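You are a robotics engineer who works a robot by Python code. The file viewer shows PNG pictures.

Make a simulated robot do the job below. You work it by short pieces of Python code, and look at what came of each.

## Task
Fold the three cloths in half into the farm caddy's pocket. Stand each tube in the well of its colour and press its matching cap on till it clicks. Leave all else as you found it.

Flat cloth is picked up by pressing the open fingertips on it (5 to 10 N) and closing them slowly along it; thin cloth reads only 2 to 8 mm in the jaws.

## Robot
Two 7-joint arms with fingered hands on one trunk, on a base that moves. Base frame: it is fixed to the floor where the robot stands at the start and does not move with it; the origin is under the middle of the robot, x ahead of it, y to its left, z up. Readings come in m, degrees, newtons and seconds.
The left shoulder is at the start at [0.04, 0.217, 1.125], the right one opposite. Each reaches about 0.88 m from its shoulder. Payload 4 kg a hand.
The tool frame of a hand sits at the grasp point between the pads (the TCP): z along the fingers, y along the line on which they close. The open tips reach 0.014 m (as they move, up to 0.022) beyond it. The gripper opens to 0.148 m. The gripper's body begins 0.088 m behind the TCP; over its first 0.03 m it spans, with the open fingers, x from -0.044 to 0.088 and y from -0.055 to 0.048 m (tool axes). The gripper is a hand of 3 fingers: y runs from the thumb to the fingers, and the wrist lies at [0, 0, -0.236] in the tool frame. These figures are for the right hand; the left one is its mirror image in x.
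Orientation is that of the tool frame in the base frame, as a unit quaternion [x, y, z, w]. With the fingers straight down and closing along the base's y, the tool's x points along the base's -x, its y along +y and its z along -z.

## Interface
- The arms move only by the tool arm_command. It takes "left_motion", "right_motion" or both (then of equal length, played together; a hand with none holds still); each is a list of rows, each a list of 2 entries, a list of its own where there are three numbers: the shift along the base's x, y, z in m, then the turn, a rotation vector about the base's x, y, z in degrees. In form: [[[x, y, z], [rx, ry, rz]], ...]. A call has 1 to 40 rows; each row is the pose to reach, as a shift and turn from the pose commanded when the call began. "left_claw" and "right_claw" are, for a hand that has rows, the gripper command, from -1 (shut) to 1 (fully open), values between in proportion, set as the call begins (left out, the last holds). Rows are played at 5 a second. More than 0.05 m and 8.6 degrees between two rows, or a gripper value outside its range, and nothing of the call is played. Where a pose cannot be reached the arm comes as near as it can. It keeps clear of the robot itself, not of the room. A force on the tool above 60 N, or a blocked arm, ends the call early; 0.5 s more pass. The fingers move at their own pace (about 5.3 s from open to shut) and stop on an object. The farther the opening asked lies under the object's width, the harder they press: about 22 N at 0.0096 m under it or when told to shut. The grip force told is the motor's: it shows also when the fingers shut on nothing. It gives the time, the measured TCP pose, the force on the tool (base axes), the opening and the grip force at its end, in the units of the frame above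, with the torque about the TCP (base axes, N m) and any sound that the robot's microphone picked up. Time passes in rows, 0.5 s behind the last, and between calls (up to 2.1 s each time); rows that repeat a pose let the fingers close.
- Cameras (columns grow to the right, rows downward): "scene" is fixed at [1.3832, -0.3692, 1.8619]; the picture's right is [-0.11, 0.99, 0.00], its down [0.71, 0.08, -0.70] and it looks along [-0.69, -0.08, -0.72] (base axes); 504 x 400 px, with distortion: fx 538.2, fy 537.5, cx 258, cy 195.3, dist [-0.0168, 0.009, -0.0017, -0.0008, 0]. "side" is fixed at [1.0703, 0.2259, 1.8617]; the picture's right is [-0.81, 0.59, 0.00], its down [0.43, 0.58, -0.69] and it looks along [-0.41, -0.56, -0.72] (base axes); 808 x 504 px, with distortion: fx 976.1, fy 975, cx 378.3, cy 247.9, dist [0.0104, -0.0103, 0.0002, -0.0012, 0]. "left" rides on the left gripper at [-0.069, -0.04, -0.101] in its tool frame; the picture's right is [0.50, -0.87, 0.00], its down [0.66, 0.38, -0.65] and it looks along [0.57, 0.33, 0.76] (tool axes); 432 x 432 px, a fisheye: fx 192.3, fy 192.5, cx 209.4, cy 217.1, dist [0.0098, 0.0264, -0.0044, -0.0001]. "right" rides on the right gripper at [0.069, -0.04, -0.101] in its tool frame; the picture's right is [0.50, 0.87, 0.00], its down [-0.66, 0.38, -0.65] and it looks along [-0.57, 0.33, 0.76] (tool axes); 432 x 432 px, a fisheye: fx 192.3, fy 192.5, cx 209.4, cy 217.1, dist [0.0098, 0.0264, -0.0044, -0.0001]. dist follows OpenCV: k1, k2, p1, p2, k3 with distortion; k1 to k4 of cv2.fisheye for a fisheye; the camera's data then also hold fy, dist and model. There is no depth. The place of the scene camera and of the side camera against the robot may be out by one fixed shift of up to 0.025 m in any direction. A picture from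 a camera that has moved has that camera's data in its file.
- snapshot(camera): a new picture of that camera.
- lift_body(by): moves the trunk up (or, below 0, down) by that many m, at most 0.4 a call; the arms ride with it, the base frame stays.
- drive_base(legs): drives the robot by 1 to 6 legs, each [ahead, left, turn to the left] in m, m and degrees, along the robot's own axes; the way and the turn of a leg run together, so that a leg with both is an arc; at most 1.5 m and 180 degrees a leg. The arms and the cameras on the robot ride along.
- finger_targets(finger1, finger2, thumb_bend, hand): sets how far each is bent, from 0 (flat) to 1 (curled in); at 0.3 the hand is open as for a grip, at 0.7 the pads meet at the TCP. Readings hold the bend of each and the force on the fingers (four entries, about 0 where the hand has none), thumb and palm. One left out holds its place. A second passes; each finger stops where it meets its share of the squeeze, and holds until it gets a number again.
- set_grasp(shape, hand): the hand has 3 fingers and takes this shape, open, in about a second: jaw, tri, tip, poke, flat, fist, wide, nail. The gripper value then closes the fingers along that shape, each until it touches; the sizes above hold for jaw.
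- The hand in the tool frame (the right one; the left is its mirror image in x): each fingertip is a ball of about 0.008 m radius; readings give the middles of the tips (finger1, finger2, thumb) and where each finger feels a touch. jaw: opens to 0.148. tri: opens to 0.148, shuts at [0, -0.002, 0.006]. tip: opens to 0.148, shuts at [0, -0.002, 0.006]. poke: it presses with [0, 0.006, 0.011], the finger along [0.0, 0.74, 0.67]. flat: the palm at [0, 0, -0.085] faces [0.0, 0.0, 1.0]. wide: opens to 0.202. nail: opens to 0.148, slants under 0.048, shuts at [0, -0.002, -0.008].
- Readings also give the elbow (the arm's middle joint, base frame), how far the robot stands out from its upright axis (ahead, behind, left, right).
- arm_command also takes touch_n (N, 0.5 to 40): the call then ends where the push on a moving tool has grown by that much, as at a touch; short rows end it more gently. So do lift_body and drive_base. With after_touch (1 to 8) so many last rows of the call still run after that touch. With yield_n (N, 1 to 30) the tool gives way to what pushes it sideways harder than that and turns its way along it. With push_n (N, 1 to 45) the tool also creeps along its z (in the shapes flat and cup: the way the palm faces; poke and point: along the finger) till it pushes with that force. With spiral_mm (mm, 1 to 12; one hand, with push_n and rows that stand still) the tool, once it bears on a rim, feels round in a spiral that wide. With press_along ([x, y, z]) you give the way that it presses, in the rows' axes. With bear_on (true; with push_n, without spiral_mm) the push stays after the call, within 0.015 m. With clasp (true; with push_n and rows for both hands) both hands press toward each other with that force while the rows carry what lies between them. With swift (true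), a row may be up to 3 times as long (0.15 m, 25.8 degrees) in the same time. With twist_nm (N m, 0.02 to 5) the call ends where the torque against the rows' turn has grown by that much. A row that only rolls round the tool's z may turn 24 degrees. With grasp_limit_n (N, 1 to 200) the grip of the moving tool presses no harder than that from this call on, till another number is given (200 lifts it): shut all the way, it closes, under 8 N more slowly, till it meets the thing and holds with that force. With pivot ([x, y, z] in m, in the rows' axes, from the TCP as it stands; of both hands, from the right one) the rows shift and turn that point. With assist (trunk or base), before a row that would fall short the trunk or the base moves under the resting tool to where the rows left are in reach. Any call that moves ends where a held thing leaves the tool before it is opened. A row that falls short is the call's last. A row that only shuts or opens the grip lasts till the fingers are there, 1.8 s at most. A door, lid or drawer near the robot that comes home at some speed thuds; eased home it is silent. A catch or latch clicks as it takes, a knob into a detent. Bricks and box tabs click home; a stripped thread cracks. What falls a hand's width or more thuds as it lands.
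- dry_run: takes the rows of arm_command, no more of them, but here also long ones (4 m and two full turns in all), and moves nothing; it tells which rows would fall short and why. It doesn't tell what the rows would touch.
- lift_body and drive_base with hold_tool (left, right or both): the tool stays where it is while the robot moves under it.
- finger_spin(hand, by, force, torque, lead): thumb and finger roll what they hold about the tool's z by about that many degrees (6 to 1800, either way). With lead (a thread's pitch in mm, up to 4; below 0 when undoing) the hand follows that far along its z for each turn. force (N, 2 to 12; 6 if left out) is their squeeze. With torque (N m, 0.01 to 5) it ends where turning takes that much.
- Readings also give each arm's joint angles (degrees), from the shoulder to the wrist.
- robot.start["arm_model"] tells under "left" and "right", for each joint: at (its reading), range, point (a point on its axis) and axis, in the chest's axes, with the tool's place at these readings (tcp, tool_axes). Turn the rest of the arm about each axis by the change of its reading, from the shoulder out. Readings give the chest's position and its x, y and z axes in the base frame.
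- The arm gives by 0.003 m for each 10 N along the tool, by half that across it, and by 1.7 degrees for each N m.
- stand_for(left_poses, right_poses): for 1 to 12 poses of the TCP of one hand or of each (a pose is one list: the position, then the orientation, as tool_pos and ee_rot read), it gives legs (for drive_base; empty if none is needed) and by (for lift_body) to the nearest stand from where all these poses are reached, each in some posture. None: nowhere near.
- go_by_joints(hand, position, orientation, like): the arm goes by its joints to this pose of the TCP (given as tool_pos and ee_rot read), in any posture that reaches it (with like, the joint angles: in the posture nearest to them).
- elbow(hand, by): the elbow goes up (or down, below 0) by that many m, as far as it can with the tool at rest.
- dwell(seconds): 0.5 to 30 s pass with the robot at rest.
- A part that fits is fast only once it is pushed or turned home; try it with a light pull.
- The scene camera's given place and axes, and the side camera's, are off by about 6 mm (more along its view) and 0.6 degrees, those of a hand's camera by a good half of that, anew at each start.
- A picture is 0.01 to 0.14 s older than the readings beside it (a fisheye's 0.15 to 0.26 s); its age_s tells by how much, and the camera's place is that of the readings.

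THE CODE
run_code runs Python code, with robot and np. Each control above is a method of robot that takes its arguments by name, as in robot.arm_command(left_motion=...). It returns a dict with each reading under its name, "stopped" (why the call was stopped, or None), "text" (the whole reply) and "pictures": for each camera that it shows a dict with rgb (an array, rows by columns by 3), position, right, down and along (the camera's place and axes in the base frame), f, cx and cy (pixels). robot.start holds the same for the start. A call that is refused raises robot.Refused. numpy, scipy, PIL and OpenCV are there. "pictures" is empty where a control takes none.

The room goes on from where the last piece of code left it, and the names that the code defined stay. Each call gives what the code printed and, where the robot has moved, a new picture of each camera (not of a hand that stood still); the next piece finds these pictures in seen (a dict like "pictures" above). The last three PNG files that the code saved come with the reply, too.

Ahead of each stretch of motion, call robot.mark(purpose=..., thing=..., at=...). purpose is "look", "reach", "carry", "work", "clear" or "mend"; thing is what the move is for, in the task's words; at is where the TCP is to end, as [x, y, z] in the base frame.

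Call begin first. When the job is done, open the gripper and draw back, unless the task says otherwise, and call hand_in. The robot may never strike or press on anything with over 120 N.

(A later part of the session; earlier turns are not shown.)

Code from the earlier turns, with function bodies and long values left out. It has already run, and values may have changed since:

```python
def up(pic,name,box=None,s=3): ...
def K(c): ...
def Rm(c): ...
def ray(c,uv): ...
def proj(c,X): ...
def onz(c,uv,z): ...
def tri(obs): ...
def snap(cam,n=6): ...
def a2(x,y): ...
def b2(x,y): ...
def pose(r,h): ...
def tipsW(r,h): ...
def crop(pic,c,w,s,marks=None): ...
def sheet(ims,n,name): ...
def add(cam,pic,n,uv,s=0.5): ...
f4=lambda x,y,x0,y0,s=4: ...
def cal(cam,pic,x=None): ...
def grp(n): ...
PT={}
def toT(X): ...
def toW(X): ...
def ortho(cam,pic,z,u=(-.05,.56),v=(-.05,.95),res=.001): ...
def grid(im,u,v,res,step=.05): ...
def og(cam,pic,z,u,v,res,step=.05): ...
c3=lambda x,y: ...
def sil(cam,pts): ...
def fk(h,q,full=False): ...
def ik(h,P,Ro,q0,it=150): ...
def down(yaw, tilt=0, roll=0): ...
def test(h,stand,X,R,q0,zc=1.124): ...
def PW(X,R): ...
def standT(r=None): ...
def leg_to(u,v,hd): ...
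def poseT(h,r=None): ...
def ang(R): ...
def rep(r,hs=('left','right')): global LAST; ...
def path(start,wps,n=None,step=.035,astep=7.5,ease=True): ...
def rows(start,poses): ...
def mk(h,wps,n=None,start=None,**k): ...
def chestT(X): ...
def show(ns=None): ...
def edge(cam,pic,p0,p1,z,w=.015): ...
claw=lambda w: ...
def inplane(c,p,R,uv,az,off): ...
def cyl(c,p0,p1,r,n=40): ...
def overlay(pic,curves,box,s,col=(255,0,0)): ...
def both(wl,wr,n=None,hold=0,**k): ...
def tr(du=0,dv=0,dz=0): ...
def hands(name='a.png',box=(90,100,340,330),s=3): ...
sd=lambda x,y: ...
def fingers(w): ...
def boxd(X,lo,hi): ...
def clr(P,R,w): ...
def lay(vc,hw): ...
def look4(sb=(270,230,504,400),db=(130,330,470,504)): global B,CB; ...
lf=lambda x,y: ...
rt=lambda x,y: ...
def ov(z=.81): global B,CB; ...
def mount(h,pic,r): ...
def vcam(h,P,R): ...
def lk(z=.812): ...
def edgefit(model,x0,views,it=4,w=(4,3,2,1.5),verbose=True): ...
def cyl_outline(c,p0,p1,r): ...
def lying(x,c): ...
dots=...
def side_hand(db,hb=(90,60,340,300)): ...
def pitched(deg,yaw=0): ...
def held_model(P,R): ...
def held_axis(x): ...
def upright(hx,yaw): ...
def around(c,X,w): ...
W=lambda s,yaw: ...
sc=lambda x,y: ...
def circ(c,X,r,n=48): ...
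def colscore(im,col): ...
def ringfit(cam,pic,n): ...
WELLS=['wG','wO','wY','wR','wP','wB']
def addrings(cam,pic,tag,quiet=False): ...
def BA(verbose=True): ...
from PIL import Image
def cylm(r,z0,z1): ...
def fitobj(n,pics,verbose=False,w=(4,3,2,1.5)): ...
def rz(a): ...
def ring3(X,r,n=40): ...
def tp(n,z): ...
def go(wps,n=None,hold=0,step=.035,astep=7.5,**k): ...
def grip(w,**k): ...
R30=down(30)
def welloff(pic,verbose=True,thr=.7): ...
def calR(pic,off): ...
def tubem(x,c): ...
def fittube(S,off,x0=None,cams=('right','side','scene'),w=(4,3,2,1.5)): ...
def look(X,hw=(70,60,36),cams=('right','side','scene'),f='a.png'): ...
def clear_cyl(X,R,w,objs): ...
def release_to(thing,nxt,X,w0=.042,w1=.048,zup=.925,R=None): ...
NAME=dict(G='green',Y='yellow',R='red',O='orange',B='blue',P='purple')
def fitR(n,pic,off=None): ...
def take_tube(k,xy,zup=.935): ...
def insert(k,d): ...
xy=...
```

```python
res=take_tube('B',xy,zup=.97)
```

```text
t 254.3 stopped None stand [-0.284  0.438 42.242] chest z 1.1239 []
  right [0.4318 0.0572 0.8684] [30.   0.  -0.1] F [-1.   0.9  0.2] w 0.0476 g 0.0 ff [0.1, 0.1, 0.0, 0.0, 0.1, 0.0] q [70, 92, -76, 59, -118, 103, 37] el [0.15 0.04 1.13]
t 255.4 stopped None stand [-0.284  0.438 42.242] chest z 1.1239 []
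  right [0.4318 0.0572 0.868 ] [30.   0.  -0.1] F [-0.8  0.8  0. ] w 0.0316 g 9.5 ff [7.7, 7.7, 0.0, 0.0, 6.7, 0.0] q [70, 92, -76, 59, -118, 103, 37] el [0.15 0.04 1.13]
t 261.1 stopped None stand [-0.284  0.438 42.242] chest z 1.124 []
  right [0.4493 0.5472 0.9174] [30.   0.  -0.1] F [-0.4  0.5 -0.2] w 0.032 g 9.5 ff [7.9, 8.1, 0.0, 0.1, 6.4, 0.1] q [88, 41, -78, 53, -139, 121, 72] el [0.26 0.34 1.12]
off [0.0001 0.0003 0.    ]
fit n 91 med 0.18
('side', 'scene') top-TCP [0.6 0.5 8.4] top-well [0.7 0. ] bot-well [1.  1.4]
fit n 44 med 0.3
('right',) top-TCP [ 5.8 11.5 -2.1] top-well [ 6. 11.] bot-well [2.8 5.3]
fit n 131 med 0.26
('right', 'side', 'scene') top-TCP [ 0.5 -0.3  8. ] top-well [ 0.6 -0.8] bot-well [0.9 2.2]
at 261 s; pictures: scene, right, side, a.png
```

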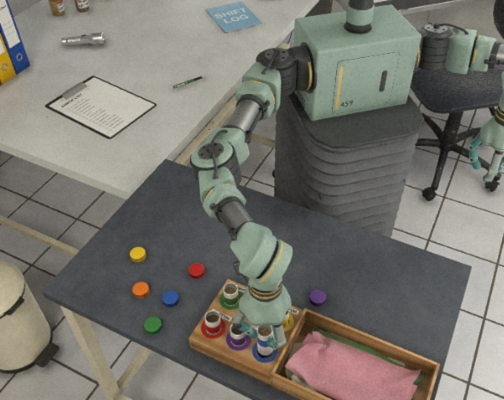

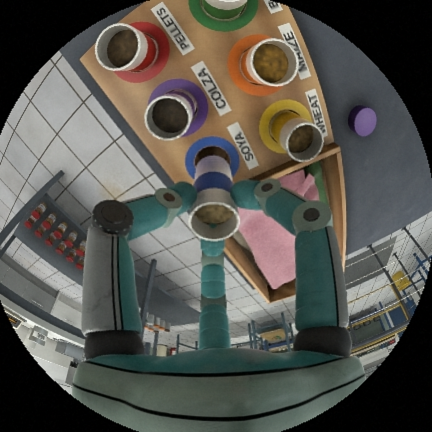

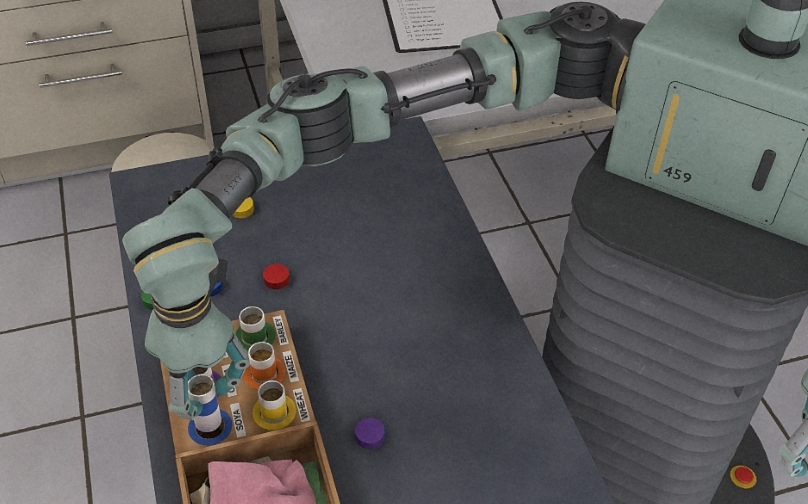

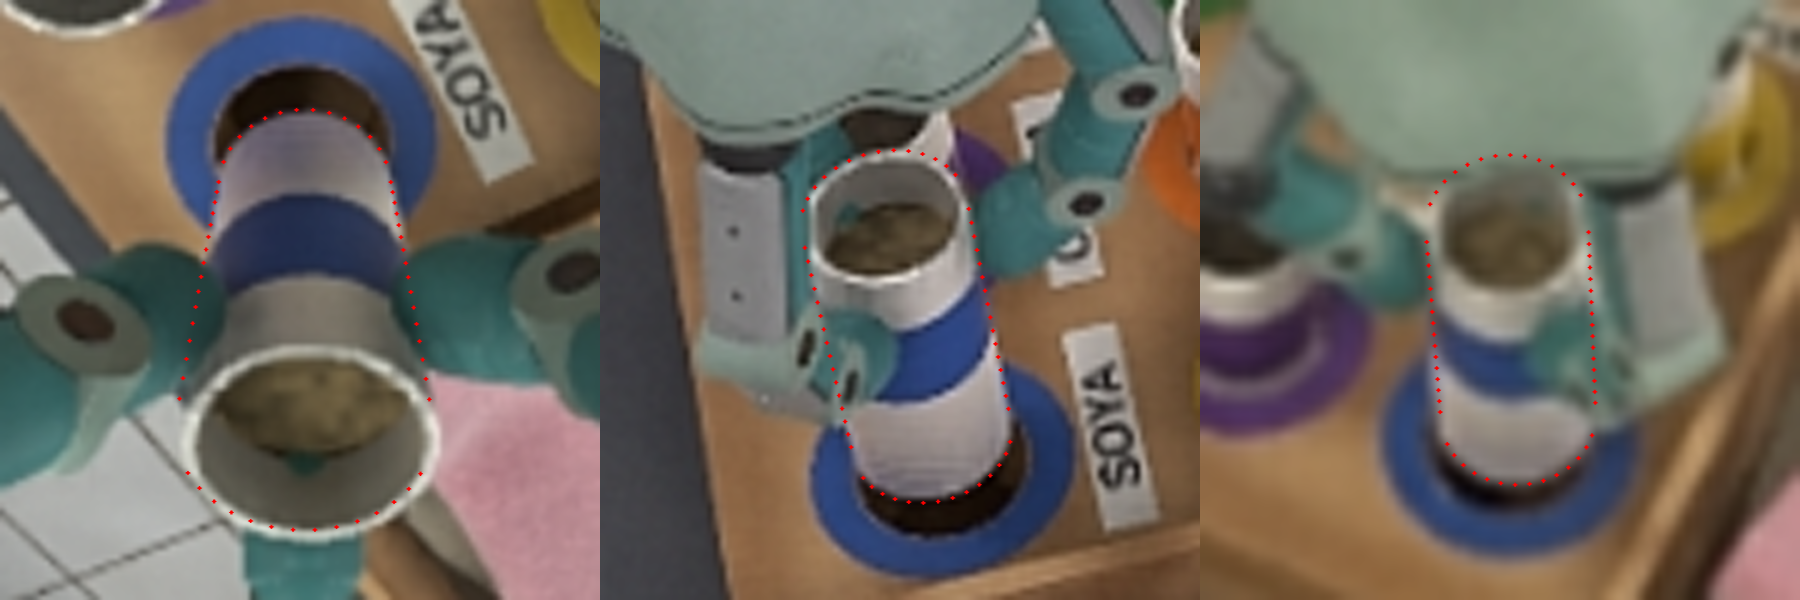

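```python
if insert('B',[-.0009,-.0013]):
    r=release_to('blue tube','purple cap',tp('cP',.845)+[0,.0015,0],w0=.044,w1=.052,zup=.92)
    SC={c:snap(c) for c in ('scene','side','right')}
    xy=fitR('cP',SC['right'])
```

```text
t 263.4 stopped None stand [-0.284  0.438 42.242] chest z 1.1241 []
  right [0.4483 0.5462 0.8737] [30.   0.2 -0.1] F [-0.4  0.9  3. ] w 0.032 g 10.2 ff [8.2, 8.7, 0.1, 0.0, 6.9, 0.0] q [83, 42, -76, 54, -139, 116, 75] el [0.26 0.34 1.1 ]
t 264.6 stopped None stand [-0.284  0.438 42.242] chest z 1.124 []
  right [0.4481 0.5458 0.8717] [30.   0.  -0.1] F [-0.4  1.   0.5] w 0.0449 g 0.1 ff [0.0, 0.0, 0.0, 0.1, 0.0, 0.1] q [83, 42, -76, 54, -139, 116, 75] el [0.26 0.34 1.1 ]
t 267.1 stopped None stand [-0.284  0.438 42.242] chest z 1.1229 []
  right [0.2562 0.5925 0.8454] [29.9 -0.3  0.1] F [-0.2  0.6  0.5] w 0.0538 g 0.0 ff [0.1, 0.1, 0.0, 0.1, 0.1, 0.0] q [72, 44, -70, 100, -144, 123, 112] el [0.25 0.31 1.04]
fit n 40 med 0.18
cP seen - map [-0.2  0.5]
at 267 s; pictures: scene, right, side, b.png
```

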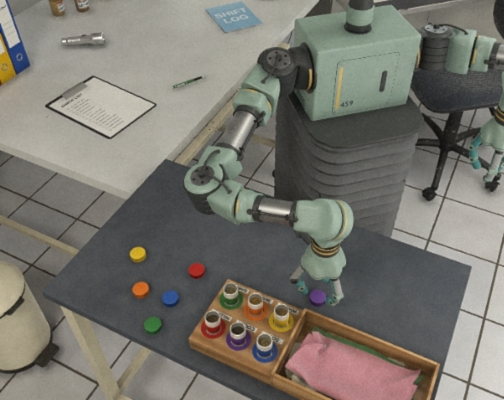

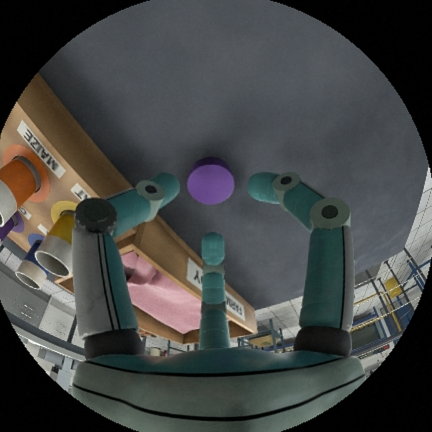

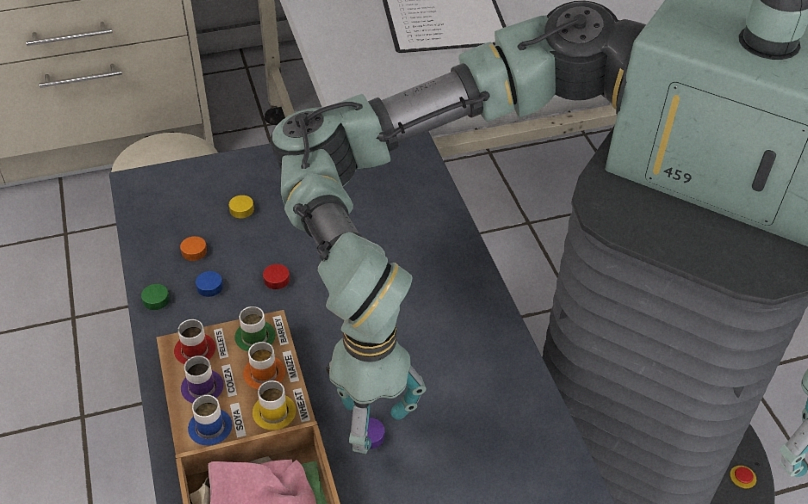

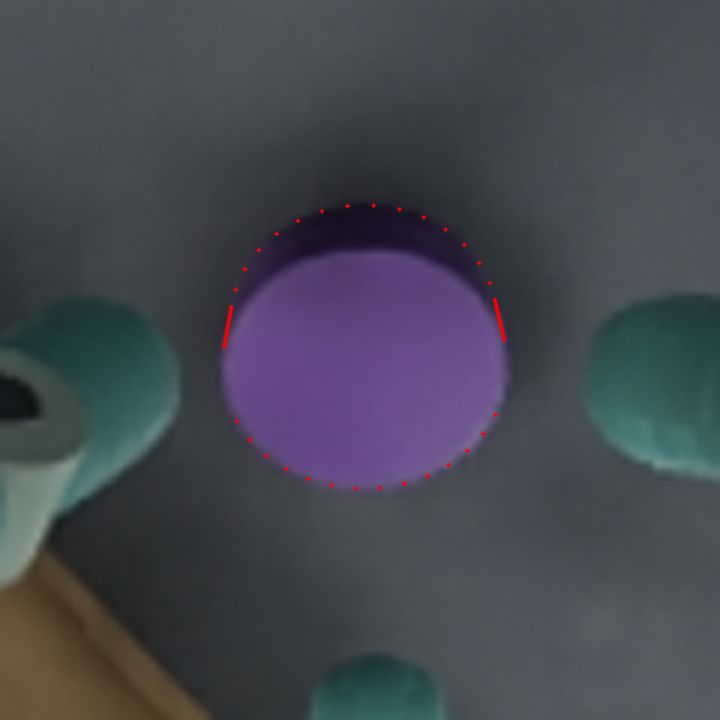

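```python
def circ3(c,X,r,t):
    P=[toW(np.array(X)+[r*np.cos(a),r*np.sin(a),0]) for a in t]; Q=[toW(np.array(X)+[r*np.cos(a+.01),r*np.sin(a+.01),0]) for a in t]
    p,q=proj(c,P),proj(c,Q); d=q-p; d/=np.linalg.norm(d,axis=1)[:,None]; return p,np.c_[-d[:,1],d[:,0]]
def mouthm(k,ri=.0144):
    W=toT(PT['w'+k])
    def m(x,c):
        top=np.array(x[:3]); b=np.array([(x[0]+W[0])/2,(x[1]+W[1])/2,.85])
        p,n=cyl_outline(c,toW(b),toW(top),.016); i=np.r_[0:32,46:60]
        e=toT(c['position'])-top; a0=np.arctan2(e[1],e[0])
        p2,n2=circ3(c,top,ri,a0+np.linspace(-1.3,1.3,16))
        return np.vstack([p[i],p2]),np.vstack([n[i],n2])
    return m
MO={}; ims=[]
for k in 'GOYRPB':
    W=toT(PT['w'+k]); V=[(cal(c,SC[c]),SC[c],1) for c in ('side','scene')]
    x=edgefit(mouthm(k),[W[0],W[1],.881],V,w=(2,1.5,1.2,1),verbose=False); MO[k]=x
    print(k,(1000*(x[:2]-W[:2])).round(1),x[2].round(4))
    ims.append(np.vstack([dots(p,mouthm(k)(x,c)[0],around(c,x-[0,0,.01],hw),300//(2*hw)) for (c,p,_),hw in zip(V,(25,15))]))
Image.fromarray(np.hstack(ims)).save('a.png')
# cap size
c=cal('right',SC['right'])
def capm(x,c): return cyl_outline(c,toW([x[0],x[1],.8]),toW([x[0],x[1],x[3]]),x[2])
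y=edgefit(capm,[*xy,.0187,.8125],[(c,SC['right'],1)]); print(y)
for n in ['cG','cR','cB','cO','cY']:
    y=edgefit(capm,[*toT(PT[n])[:2],.0187,.8125],[(cal(k,SC[k]),SC[k],1) for k in('side','scene')],w=(2,1.5,1.2,1),verbose=False); print(n,y.round(4))
```

```text
G [0.8 1.1] 0.8829
O [ 0.5 -0.3] 0.8825
Y [0.6 0.1] 0.8828
R [-0.2  0.6] 0.8825
P [ 0.8 -1.1] 0.8817
B [-0.  -1.4] 0.8819
fit n 46 med 0.24
[0.2566 0.5905 0.0181 0.8145]
cG [0.4889 0.2889 0.0184 0.8133]
cR [0.3158 0.2984 0.0186 0.8127]
cB [0.4116 0.2861 0.0182 0.8142]
cO [0.4223 0.2094 0.0186 0.8131]
cY [0.3377 0.1414 0.0186 0.8141]
at 267 s; pictures: a.png
```

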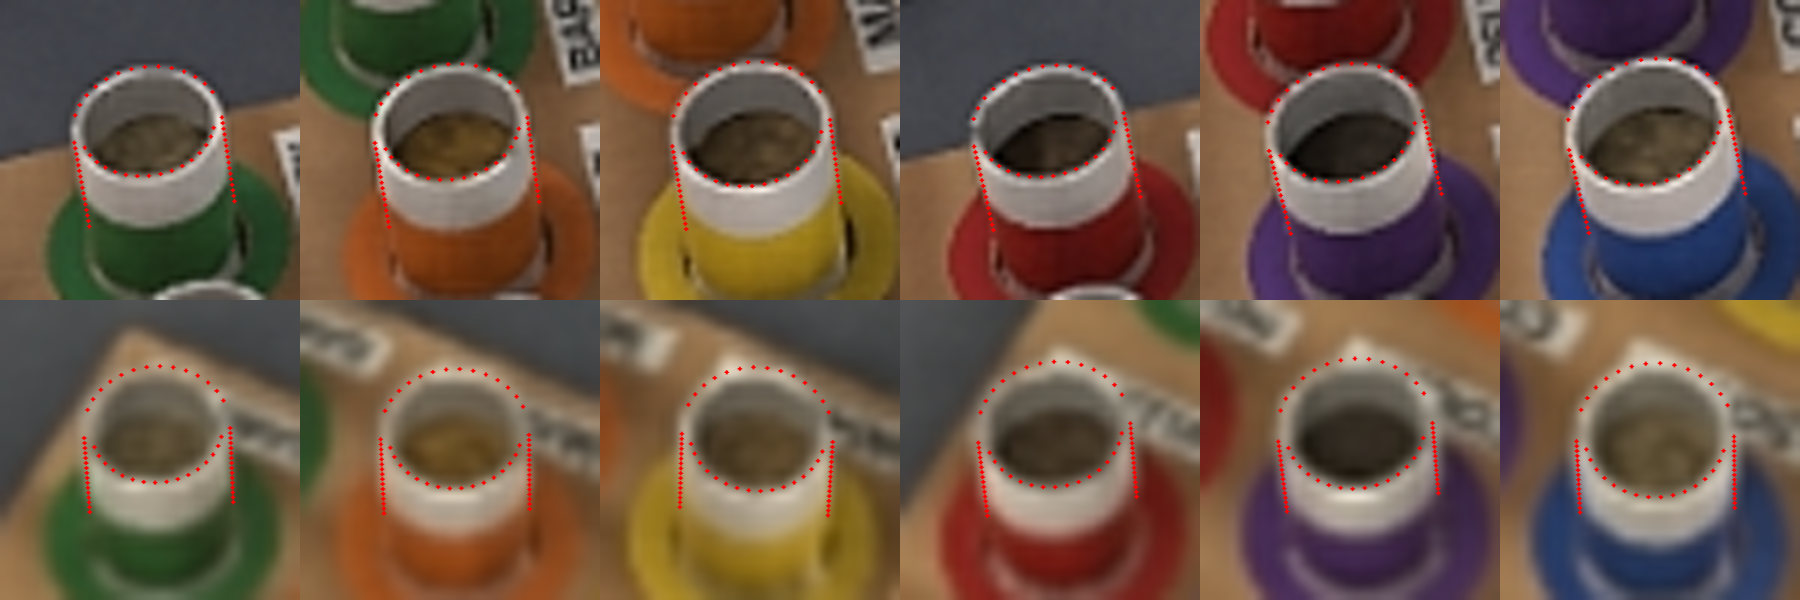

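```python
def take_cap(k,xy,lim=18,zg=.8155,dxy=(0,0)):
    X=np.r_[xy,zg]; nm=NAME[k]+' cap'
    robot.mark(purpose='reach',thing=nm,at=list(toW(X)))
    P,_=poseT('right'); r=go([(np.r_[xy,P[2]-.012],R30),(X,R30)],n=3)
    if r['stopped']: return None
    r=grip(0.015,grasp_limit_n=lim); print(r['right_fingertips'])
    if not(.030<r['right_width']<.040): print('BAD GRIP'); return None
    X=poseT('right')[0]; Wp=np.r_[MO[k][:2]+dxy,.904]; d=np.r_[(Wp-X)[:2],0]; L=np.linalg.norm(d); e=d/L
    # distance along the way at which the hand comes within reach of the caddy's block
    ss=np.arange(0,L,.002); near=[s for s in ss if max(.321-(X+s*e)[0],.385-(X+s*e)[1])<.045]; s1=max(near[0],.02)
    robot.mark(purpose='carry',thing=nm,at=list(toW(Wp)))
    wps=[(X+[0,0,.025],R30),(np.r_[(X+s1*e)[:2],.908],R30)]
    if L-.035>s1+.02: wps.append((np.r_[(Wp-.035*e)[:2],.922],R30))
    r=go(wps+[(Wp,R30)],step=.032); print(r['right_fingertips'])
    return {c:snap(c) for c in ('scene','side','right')}
S4=take_cap('P',np.array([.2568,.5906]))
if S4: S4=look(poseT('right')[0]-[0,0,.015],hw=(60,40,24))
```

```text
t 268.2 stopped None stand [-0.284  0.438 42.242] chest z 1.1229 []
  right [0.2572 0.5903 0.815 ] [29.9  0.3 -0.1] F [0.6 1.  0.7] w 0.0538 g 0.0 ff [0.0, 0.1, 0.1, 0.0, 0.0, 0.1] q [68, 44, -70, 100, -146, 120, 114] el [0.25 0.31 1.03]
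t 269.7 stopped None stand [-0.284  0.438 42.242] chest z 1.1229 []
  right [0.2572 0.5902 0.8153] [29.9  0.4 -0.1] F [0.4 1.  0.4] w 0.0339 g 17.9 ff [15.1, 16.8, 0.0, 0.1, 14.6, 0.0] q [68, 44, -70, 100, -146, 120, 114] el [0.25 0.31 1.03]
[[0.0204, 0.0111, 0.0045], [-0.0209, 0.0106, 0.0045], [-0.0006, -0.0234, 0.0052]]
t 273.2 stopped None stand [-0.284  0.438 42.242] chest z 1.1229 []
  right [0.4505 0.4851 0.9038] [30.  -0.4 -0. ] F [-0.5  0.4  0.6] w 0.0339 g 18.0 ff [16.1, 18.1, 0.1, 0.0, 14.9, 0.0] q [86, 51, -78, 62, -138, 120, 72] el [0.26 0.28 1.11]
[[0.0204, 0.0111, 0.0045], [-0.0209, 0.0106, 0.0045], [-0.0008, -0.0223, 0.0054]]
at 273 s; pictures: scene, right, side, a.png
```

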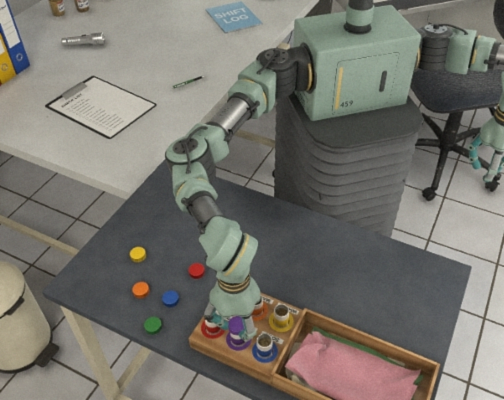

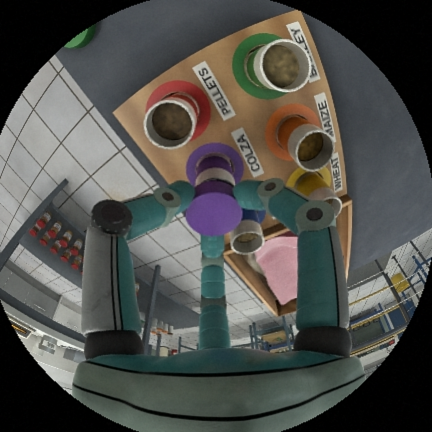

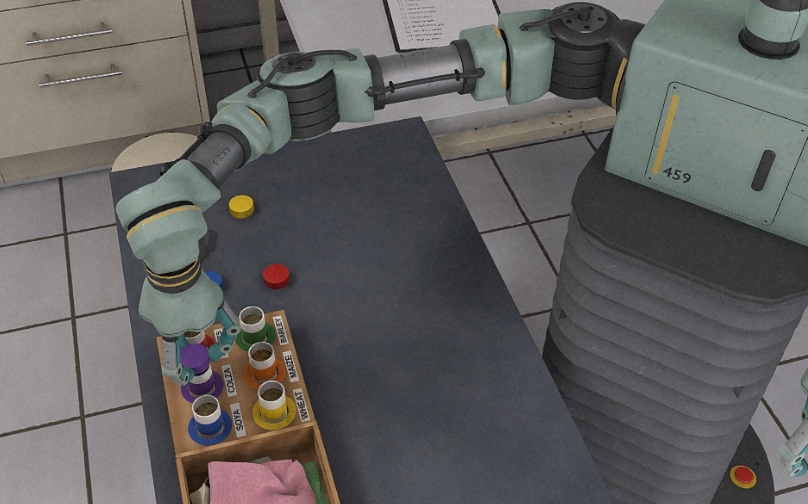

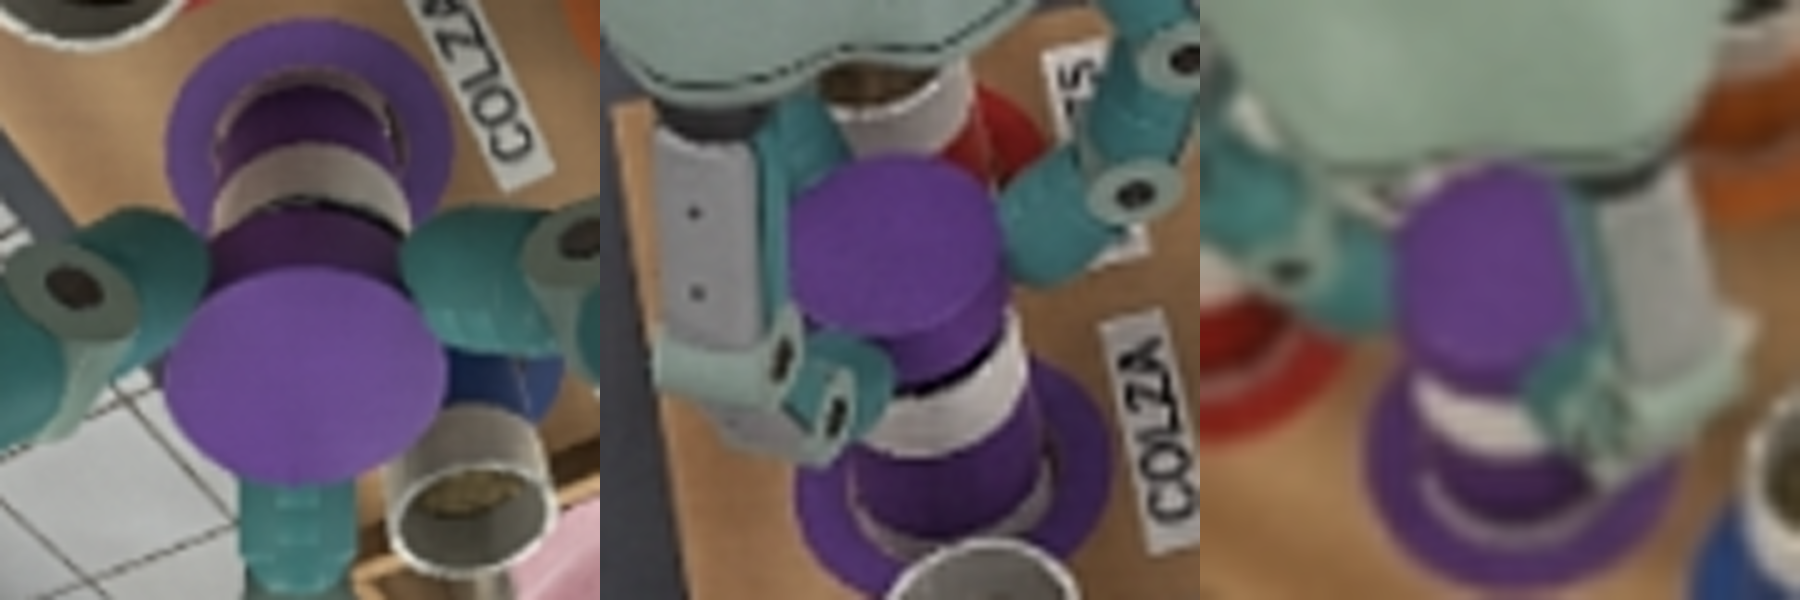

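```python
RC,HC=.0184,.0138
def arc(c,X,a,r,t):
    w=toT(c['position'])-X; e=w-(w@a)*a; e/=np.linalg.norm(e); f=np.cross(a,e)
    P=[toW(X+r*(e*np.cos(s)+f*np.sin(s))) for s in t]; Q=[toW(X+r*(e*np.cos(s+.01)+f*np.sin(s+.01))) for s in t]
    p,q=proj(c,P),proj(c,Q); d=q-p; d/=np.linalg.norm(d,axis=1)[:,None]; return p,np.c_[-d[:,1],d[:,0]]
def capheld(x,c):
    a=np.array([x[3]*10,x[4]*10,1.]) if len(x)>3 else np.array([0,0,1.]); a/=np.linalg.norm(a); X=np.array(x[:3])
    p,n=arc(c,X,a,RC,np.linspace(0,2*np.pi,40,endpoint=False)); p2,n2=arc(c,X-HC*a,a,RC,np.linspace(-.7,.7,10))
    return np.vstack([p,p2]),np.vstack([n,n2])
def ringoff(pic,d0=(0,.001)):
    c=cal('right',pic)
    def m(x,c):
        o=[arc(c,toT(PT[n])+[x[0],x[1],0],np.array([0,0,1.]),.027,np.linspace(-1.7,1.7,20)) for n in vis]
        return np.vstack([a for a,b in o]),np.vstack([b for a,b in o])
    vis=[n for n in WELLS if np.hypot(*(proj(c,PT[n])-[209.4,217.1]))<180 and proj(c,PT[n])[1]<175]
    return np.r_[edgefit(m,d0,[(c,pic,1)],w=(3,2,1.5,1.2),verbose=False),0]
def fitcap(k,S):
    off=ringoff(S['right']); P,R=poseT('right'); print('off',(1000*off).round(1))
    V={c:((calR(S[c],off) if c=='right' else cal(c,S[c])),S[c],1 if c=='right' else .6) for c in S}
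    x0=P-off-[0,0,.0015]
    for cams in [('side','scene'),('right','side'),('right','side','scene')]:
        x=edgefit(capheld,x0,[V[c] for c in cams],verbose=False,w=(4,3,2,1.5)); print(cams,'cap-TCP',(1000*(x-P)).round(1),'cap-mouth',(1000*(x-MO[k])).round(1))
    y=edgefit(capheld,np.r_[x,0,0],list(V.values()),w=(2,2,1.5,1.5)); print('tilt',np.degrees(y[3:]*10).round(1),'bottom-mouth',(1000*(y[:2]-HC*10*y[3:]-MO[k][:2])).round(1))
    ims=[]
    for c,hw in (('right',50),('side',30),('scene',20)):
        pts=np.vstack([capheld(y,V[c][0])[0],arc(V[c][0],MO[k],np.array([0,0,1.]),.016,np.linspace(-1.5,1.5,12))[0]])
        ims.append(dots(S[c],pts,around(V[c][0],y[:3]-[0,0,.012],hw),600//(2*hw)))
    Image.fromarray(np.hstack(ims)).save('a.png'); return y
y=fitcap('P',S4)
```

```text
off [-0.2  2.3  0. ]
('side', 'scene') cap-TCP [ 0.8 -0.8 -0.9] cap-mouth [ 1.5 -0.  21.1]
('right', 'side') cap-TCP [ 1.  -0.1  0.7] cap-mouth [ 1.8  0.7 22.8]
('right', 'side', 'scene') cap-TCP [1.  0.1 0.5] cap-mouth [ 1.8  0.9 22.6]
fit n 117 med 0.27
tilt [-0.9 -0.2] bottom-mouth [2.  0.9]
at 273 s; pictures: a.png
```

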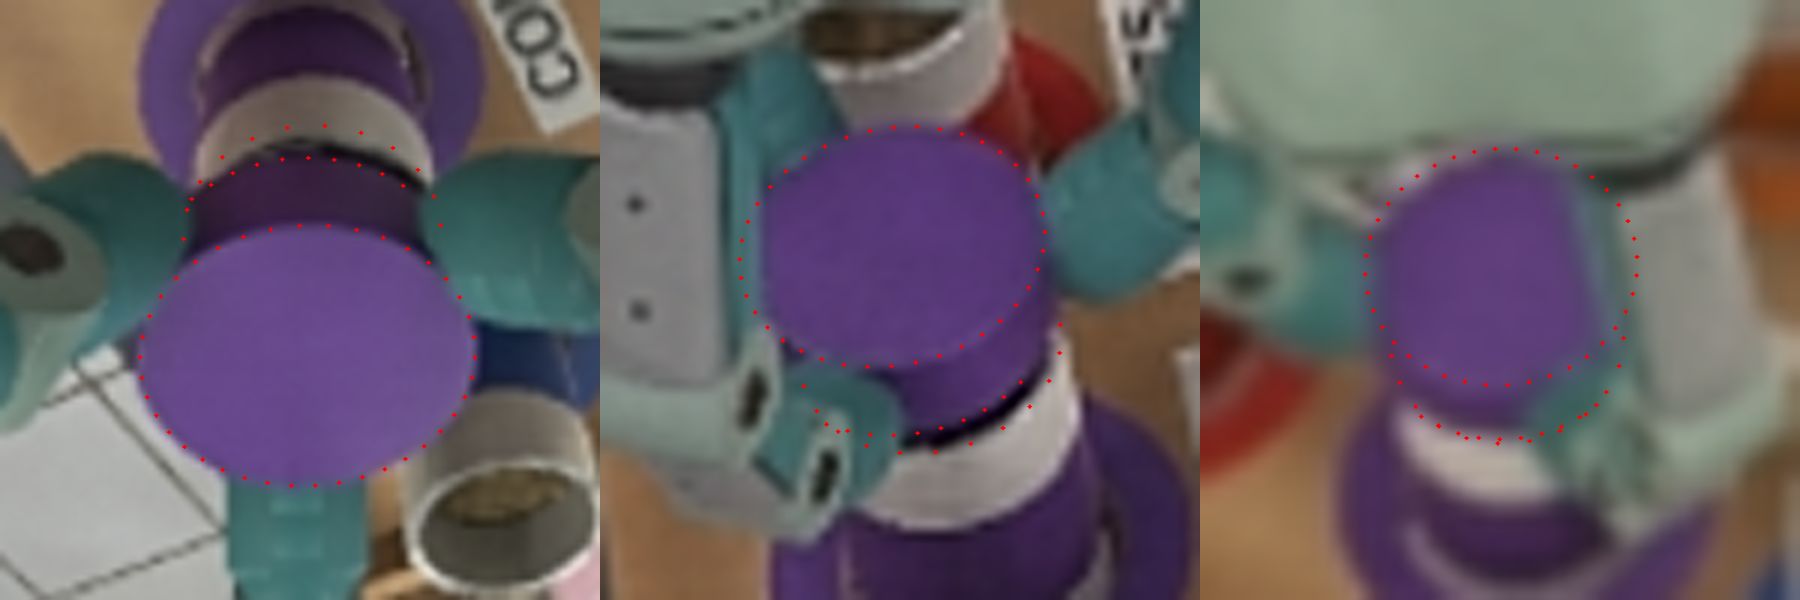

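```python
def lower_cap(k,d,tn=5,zend=.880):
    P,R=poseT('right'); Q=P+[d[0],d[1],0]
    robot.mark(purpose='carry',thing=NAME[k]+' cap',at=list(toW([Q[0],Q[1],.886])))
    m=rows((P,R),[(Q+[0,0,-.002],R30)]+[(np.r_[Q[:2],z],R30) for z in np.linspace(.899,zend,7)])
    r=rep(robot.arm_command(right_motion=m,touch_n=tn),('right',)); print(r['right_fingertips'],r['right_moment'],[k for k in r if 'sound' in k.lower() or 'heard' in k.lower()]); return r
r=lower_cap('P',[-.0018,-.0005])
S5=look(poseT('right')[0]-[0,0,.015],hw=(60,40,24))
```

```text
t 275.6 stopped stopped in row 8 (right hand): the force on the tool changed by as much as was asked; the commanded pose now lies on the row's line, as far along as the tool got stand [-0.284  0.438 42.242] chest z 1.1229 []
  right [0.4488 0.4849 0.8858] [29.9  0.1  0.2] F [-0.7  0.3  2.5] w 0.0347 g 17.6 ff [16.6, 17.7, 0.0, 0.0, 14.5, 0.1] q [83, 51, -76, 63, -137, 117, 74] el [0.26 0.28 1.1 ]
[[0.0192, 0.0115, 0.004], [-0.0209, 0.0127, 0.0054], [-0.0001, -0.0219, 0.0039]] [-0.07, -0.05, 0.0] []
at 276 s; pictures: scene, right, side, a.png
```

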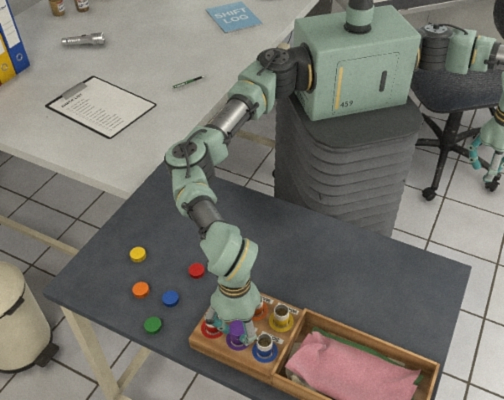

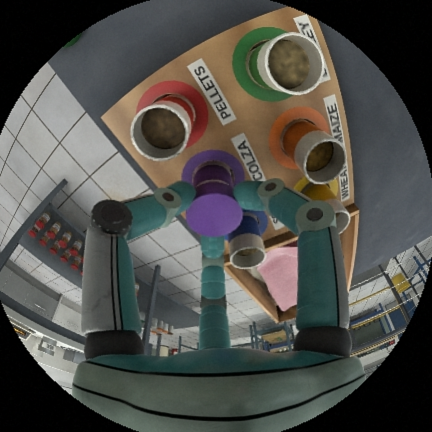

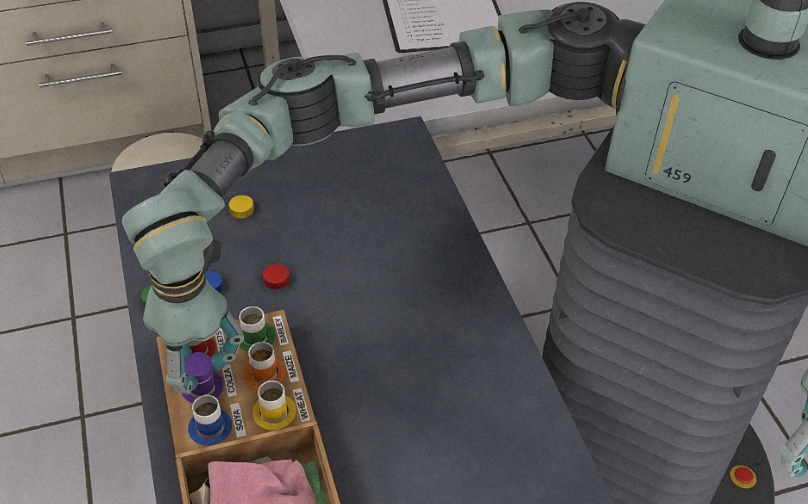

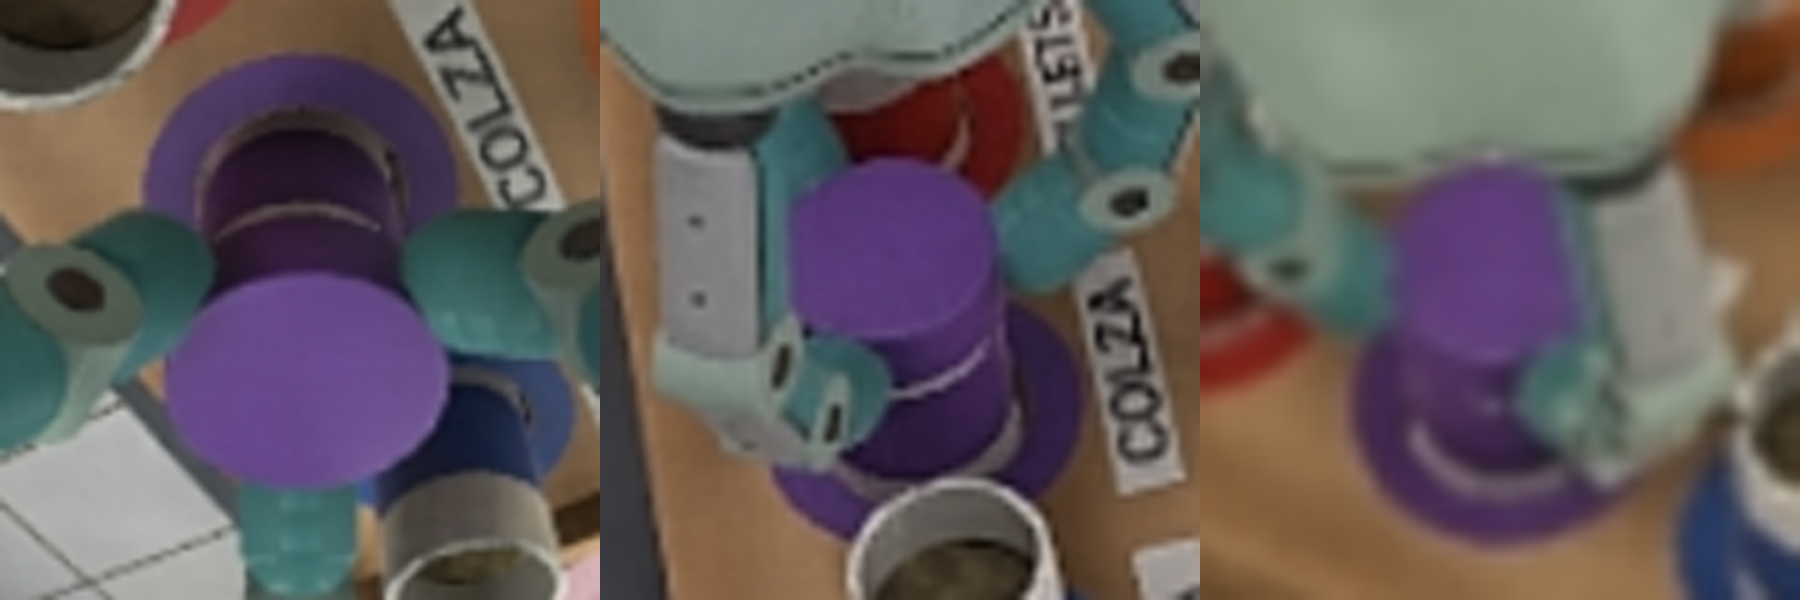

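```python
P,_=poseT('right')
robot.mark(purpose='work',thing='purple cap',at=list(toW(P-[0,0,.003])))
r=rep(robot.arm_command(right_motion=[tr()]*5,push_n=20),('right',))
print('\n'.join(l for l in r['text'].split('\n') if not l.startswith('left')))
S6=look(poseT('right')[0]-[0,0,.015],hw=(60,40,24))
```

```text
t 276.7 stopped None stand [-0.284  0.438 42.242] chest z 1.1231 ['heard: snap']
  right [0.4484 0.4847 0.8832] [29.9  0.4  0.3] F [-1.2 -1.5 17.5] w 0.0359 g 17.7 ff [18.3, 18.7, 0.1, 0.0, 16.9, 0.0] q [83, 51, -76, 63, -137, 116, 74] el [0.26 0.28 1.1 ]
time_s: 276.7
right_tool_pos: [0.8247, -0.5009, 0.8832]
right_ee_rot: [-0.085, 0.996, 0.001, 0.004]
right_ft_force: [-1.6, -1.0, 17.5]
right_mean force: [-0.79, -0.06, 11.16]
right_moment: [-0.15, -0.1, 0.01]
right_width: 0.0359
right_gripper_force: 17.7
right_shape: jaw
right_bend: [0.63, 0.62, 0.61]
right_finger forces: [18.3, 18.7, 0.1, 0.0, 16.9, 0.0]
right_fingertips: [[0.019, 0.0107, 0.0042], [-0.0209, 0.0127, 0.0054], [-0.0001, -0.0219, 0.0039]]
right_touch: [[0.0149, 0.0101, 0.004], [-0.0172, 0.0085, 0.0041], [-0.0009, -0.0169, 0.0038]]
right_joint angles: [82.6, 51.1, -75.8, 63.0, -136.9, 116.3, 74.5]
right_elbow: [0.573, -0.63, 1.099]
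right joints allow a turn about the tool's z of: [110.0, -250.0]
trunk travel left (down, up): [-0.294, 0.212]
robot x, y, heading: [0.1206, -0.2925, 22.1]
stands out: [0.64, 0.28, 0.55, 0.55]
chest position: [0.1231, -0.2916, 1.1231]
chest axes: [[0.9258, 0.3779, -0.0021], [-0.3779, 0.9258, -0.0007], [0.0017, 0.0015, 1.0]]
heard: snap
at 277 s; pictures: scene, side, a.png
```

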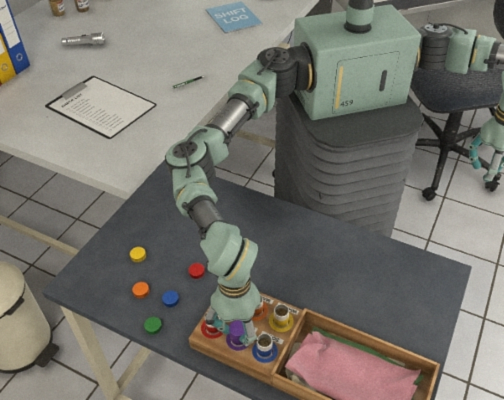

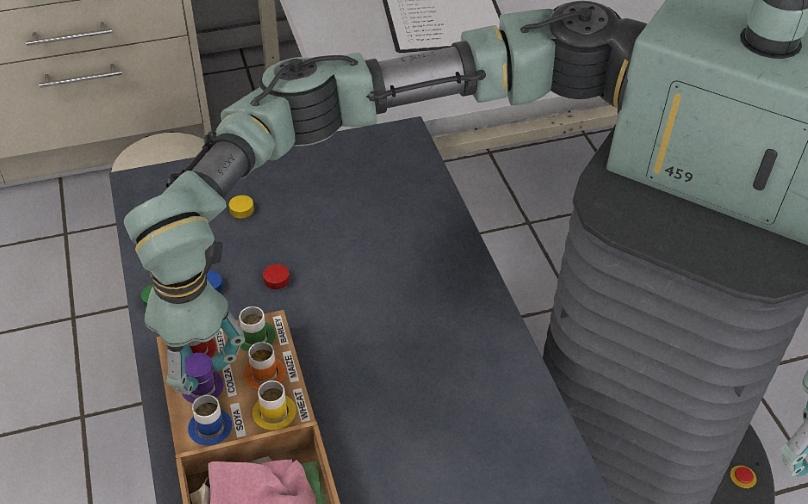

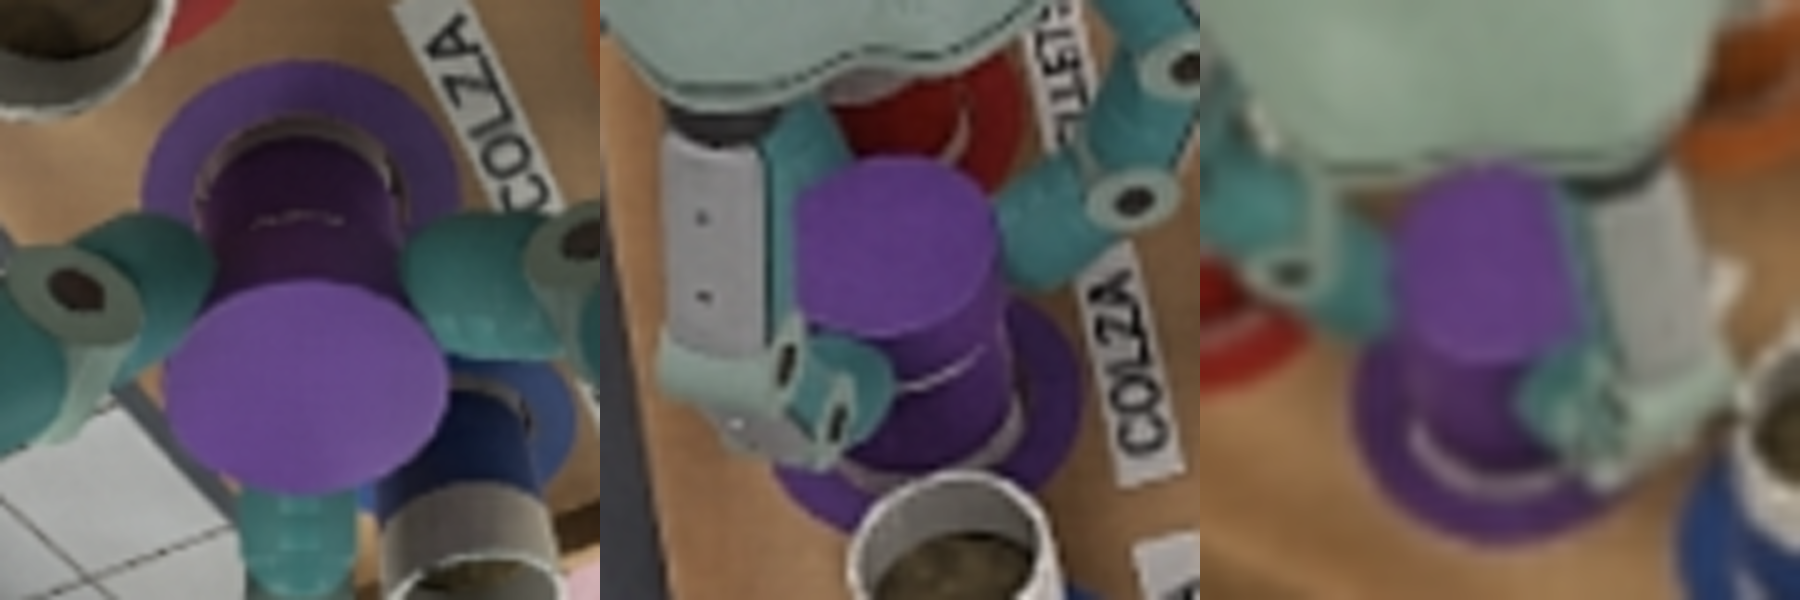

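```python
P,_=poseT('right')
robot.mark(purpose='work',thing='purple cap',at=list(toW(P+[0,0,.007])))
r=rep(robot.arm_command(right_motion=[tr(0,0,.006),tr(0,0,.012)]),('right',))
S7=look(poseT('right')[0]-[0,0,.015],hw=(60,40,24))
```

```text
t 277.8 stopped None stand [-0.284  0.438 42.242] chest z 1.1229 []
  right [0.4485 0.4844 0.8849] [30.   0.1  0. ] F [-0.8  1.4  0.5] w 0.0355 g 18.3 ff [16.5, 17.5, 0.0, 0.0, 14.1, 0.0] q [83, 51, -76, 64, -137, 117, 74] el [0.26 0.28 1.1 ]
at 278 s; pictures: scene, side, a.png
```

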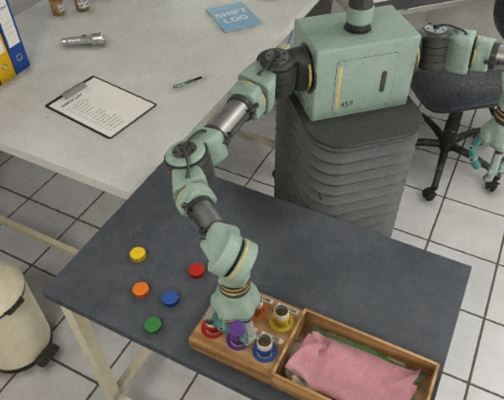

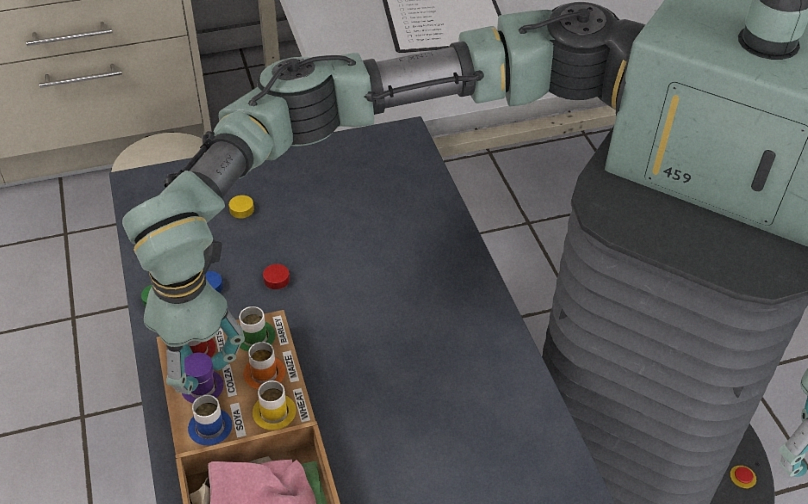

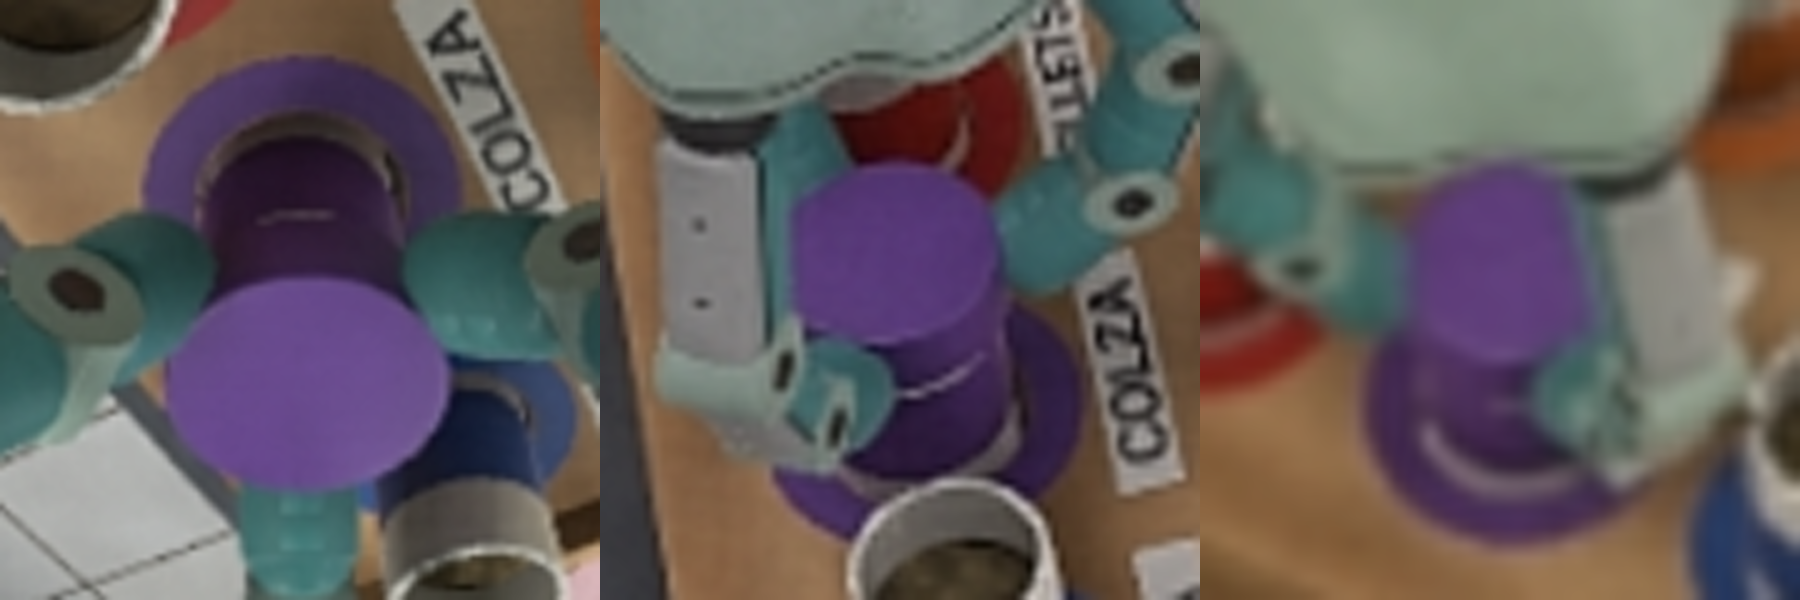

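```python
r=rep(robot.arm_command(right_motion=[tr(0,0,.0045)]),('right',))
S8=look(poseT('right')[0]-[0,0,.015],hw=(60,40,24))
```

```text
t 278.4 stopped None stand [-0.284  0.438 42.242] chest z 1.1229 []
  right [0.4484 0.4849 0.8889] [29.9  0.1  0. ] F [ 0.9  0.5 -0.1] w 0.0355 g 17.3 ff [16.4, 17.4, 0.0, 0.0, 14.1, 0.1] q [84, 51, -76, 64, -137, 118, 74] el [0.26 0.28 1.1 ]
at 278 s; pictures: scene, right, side, a.png
```

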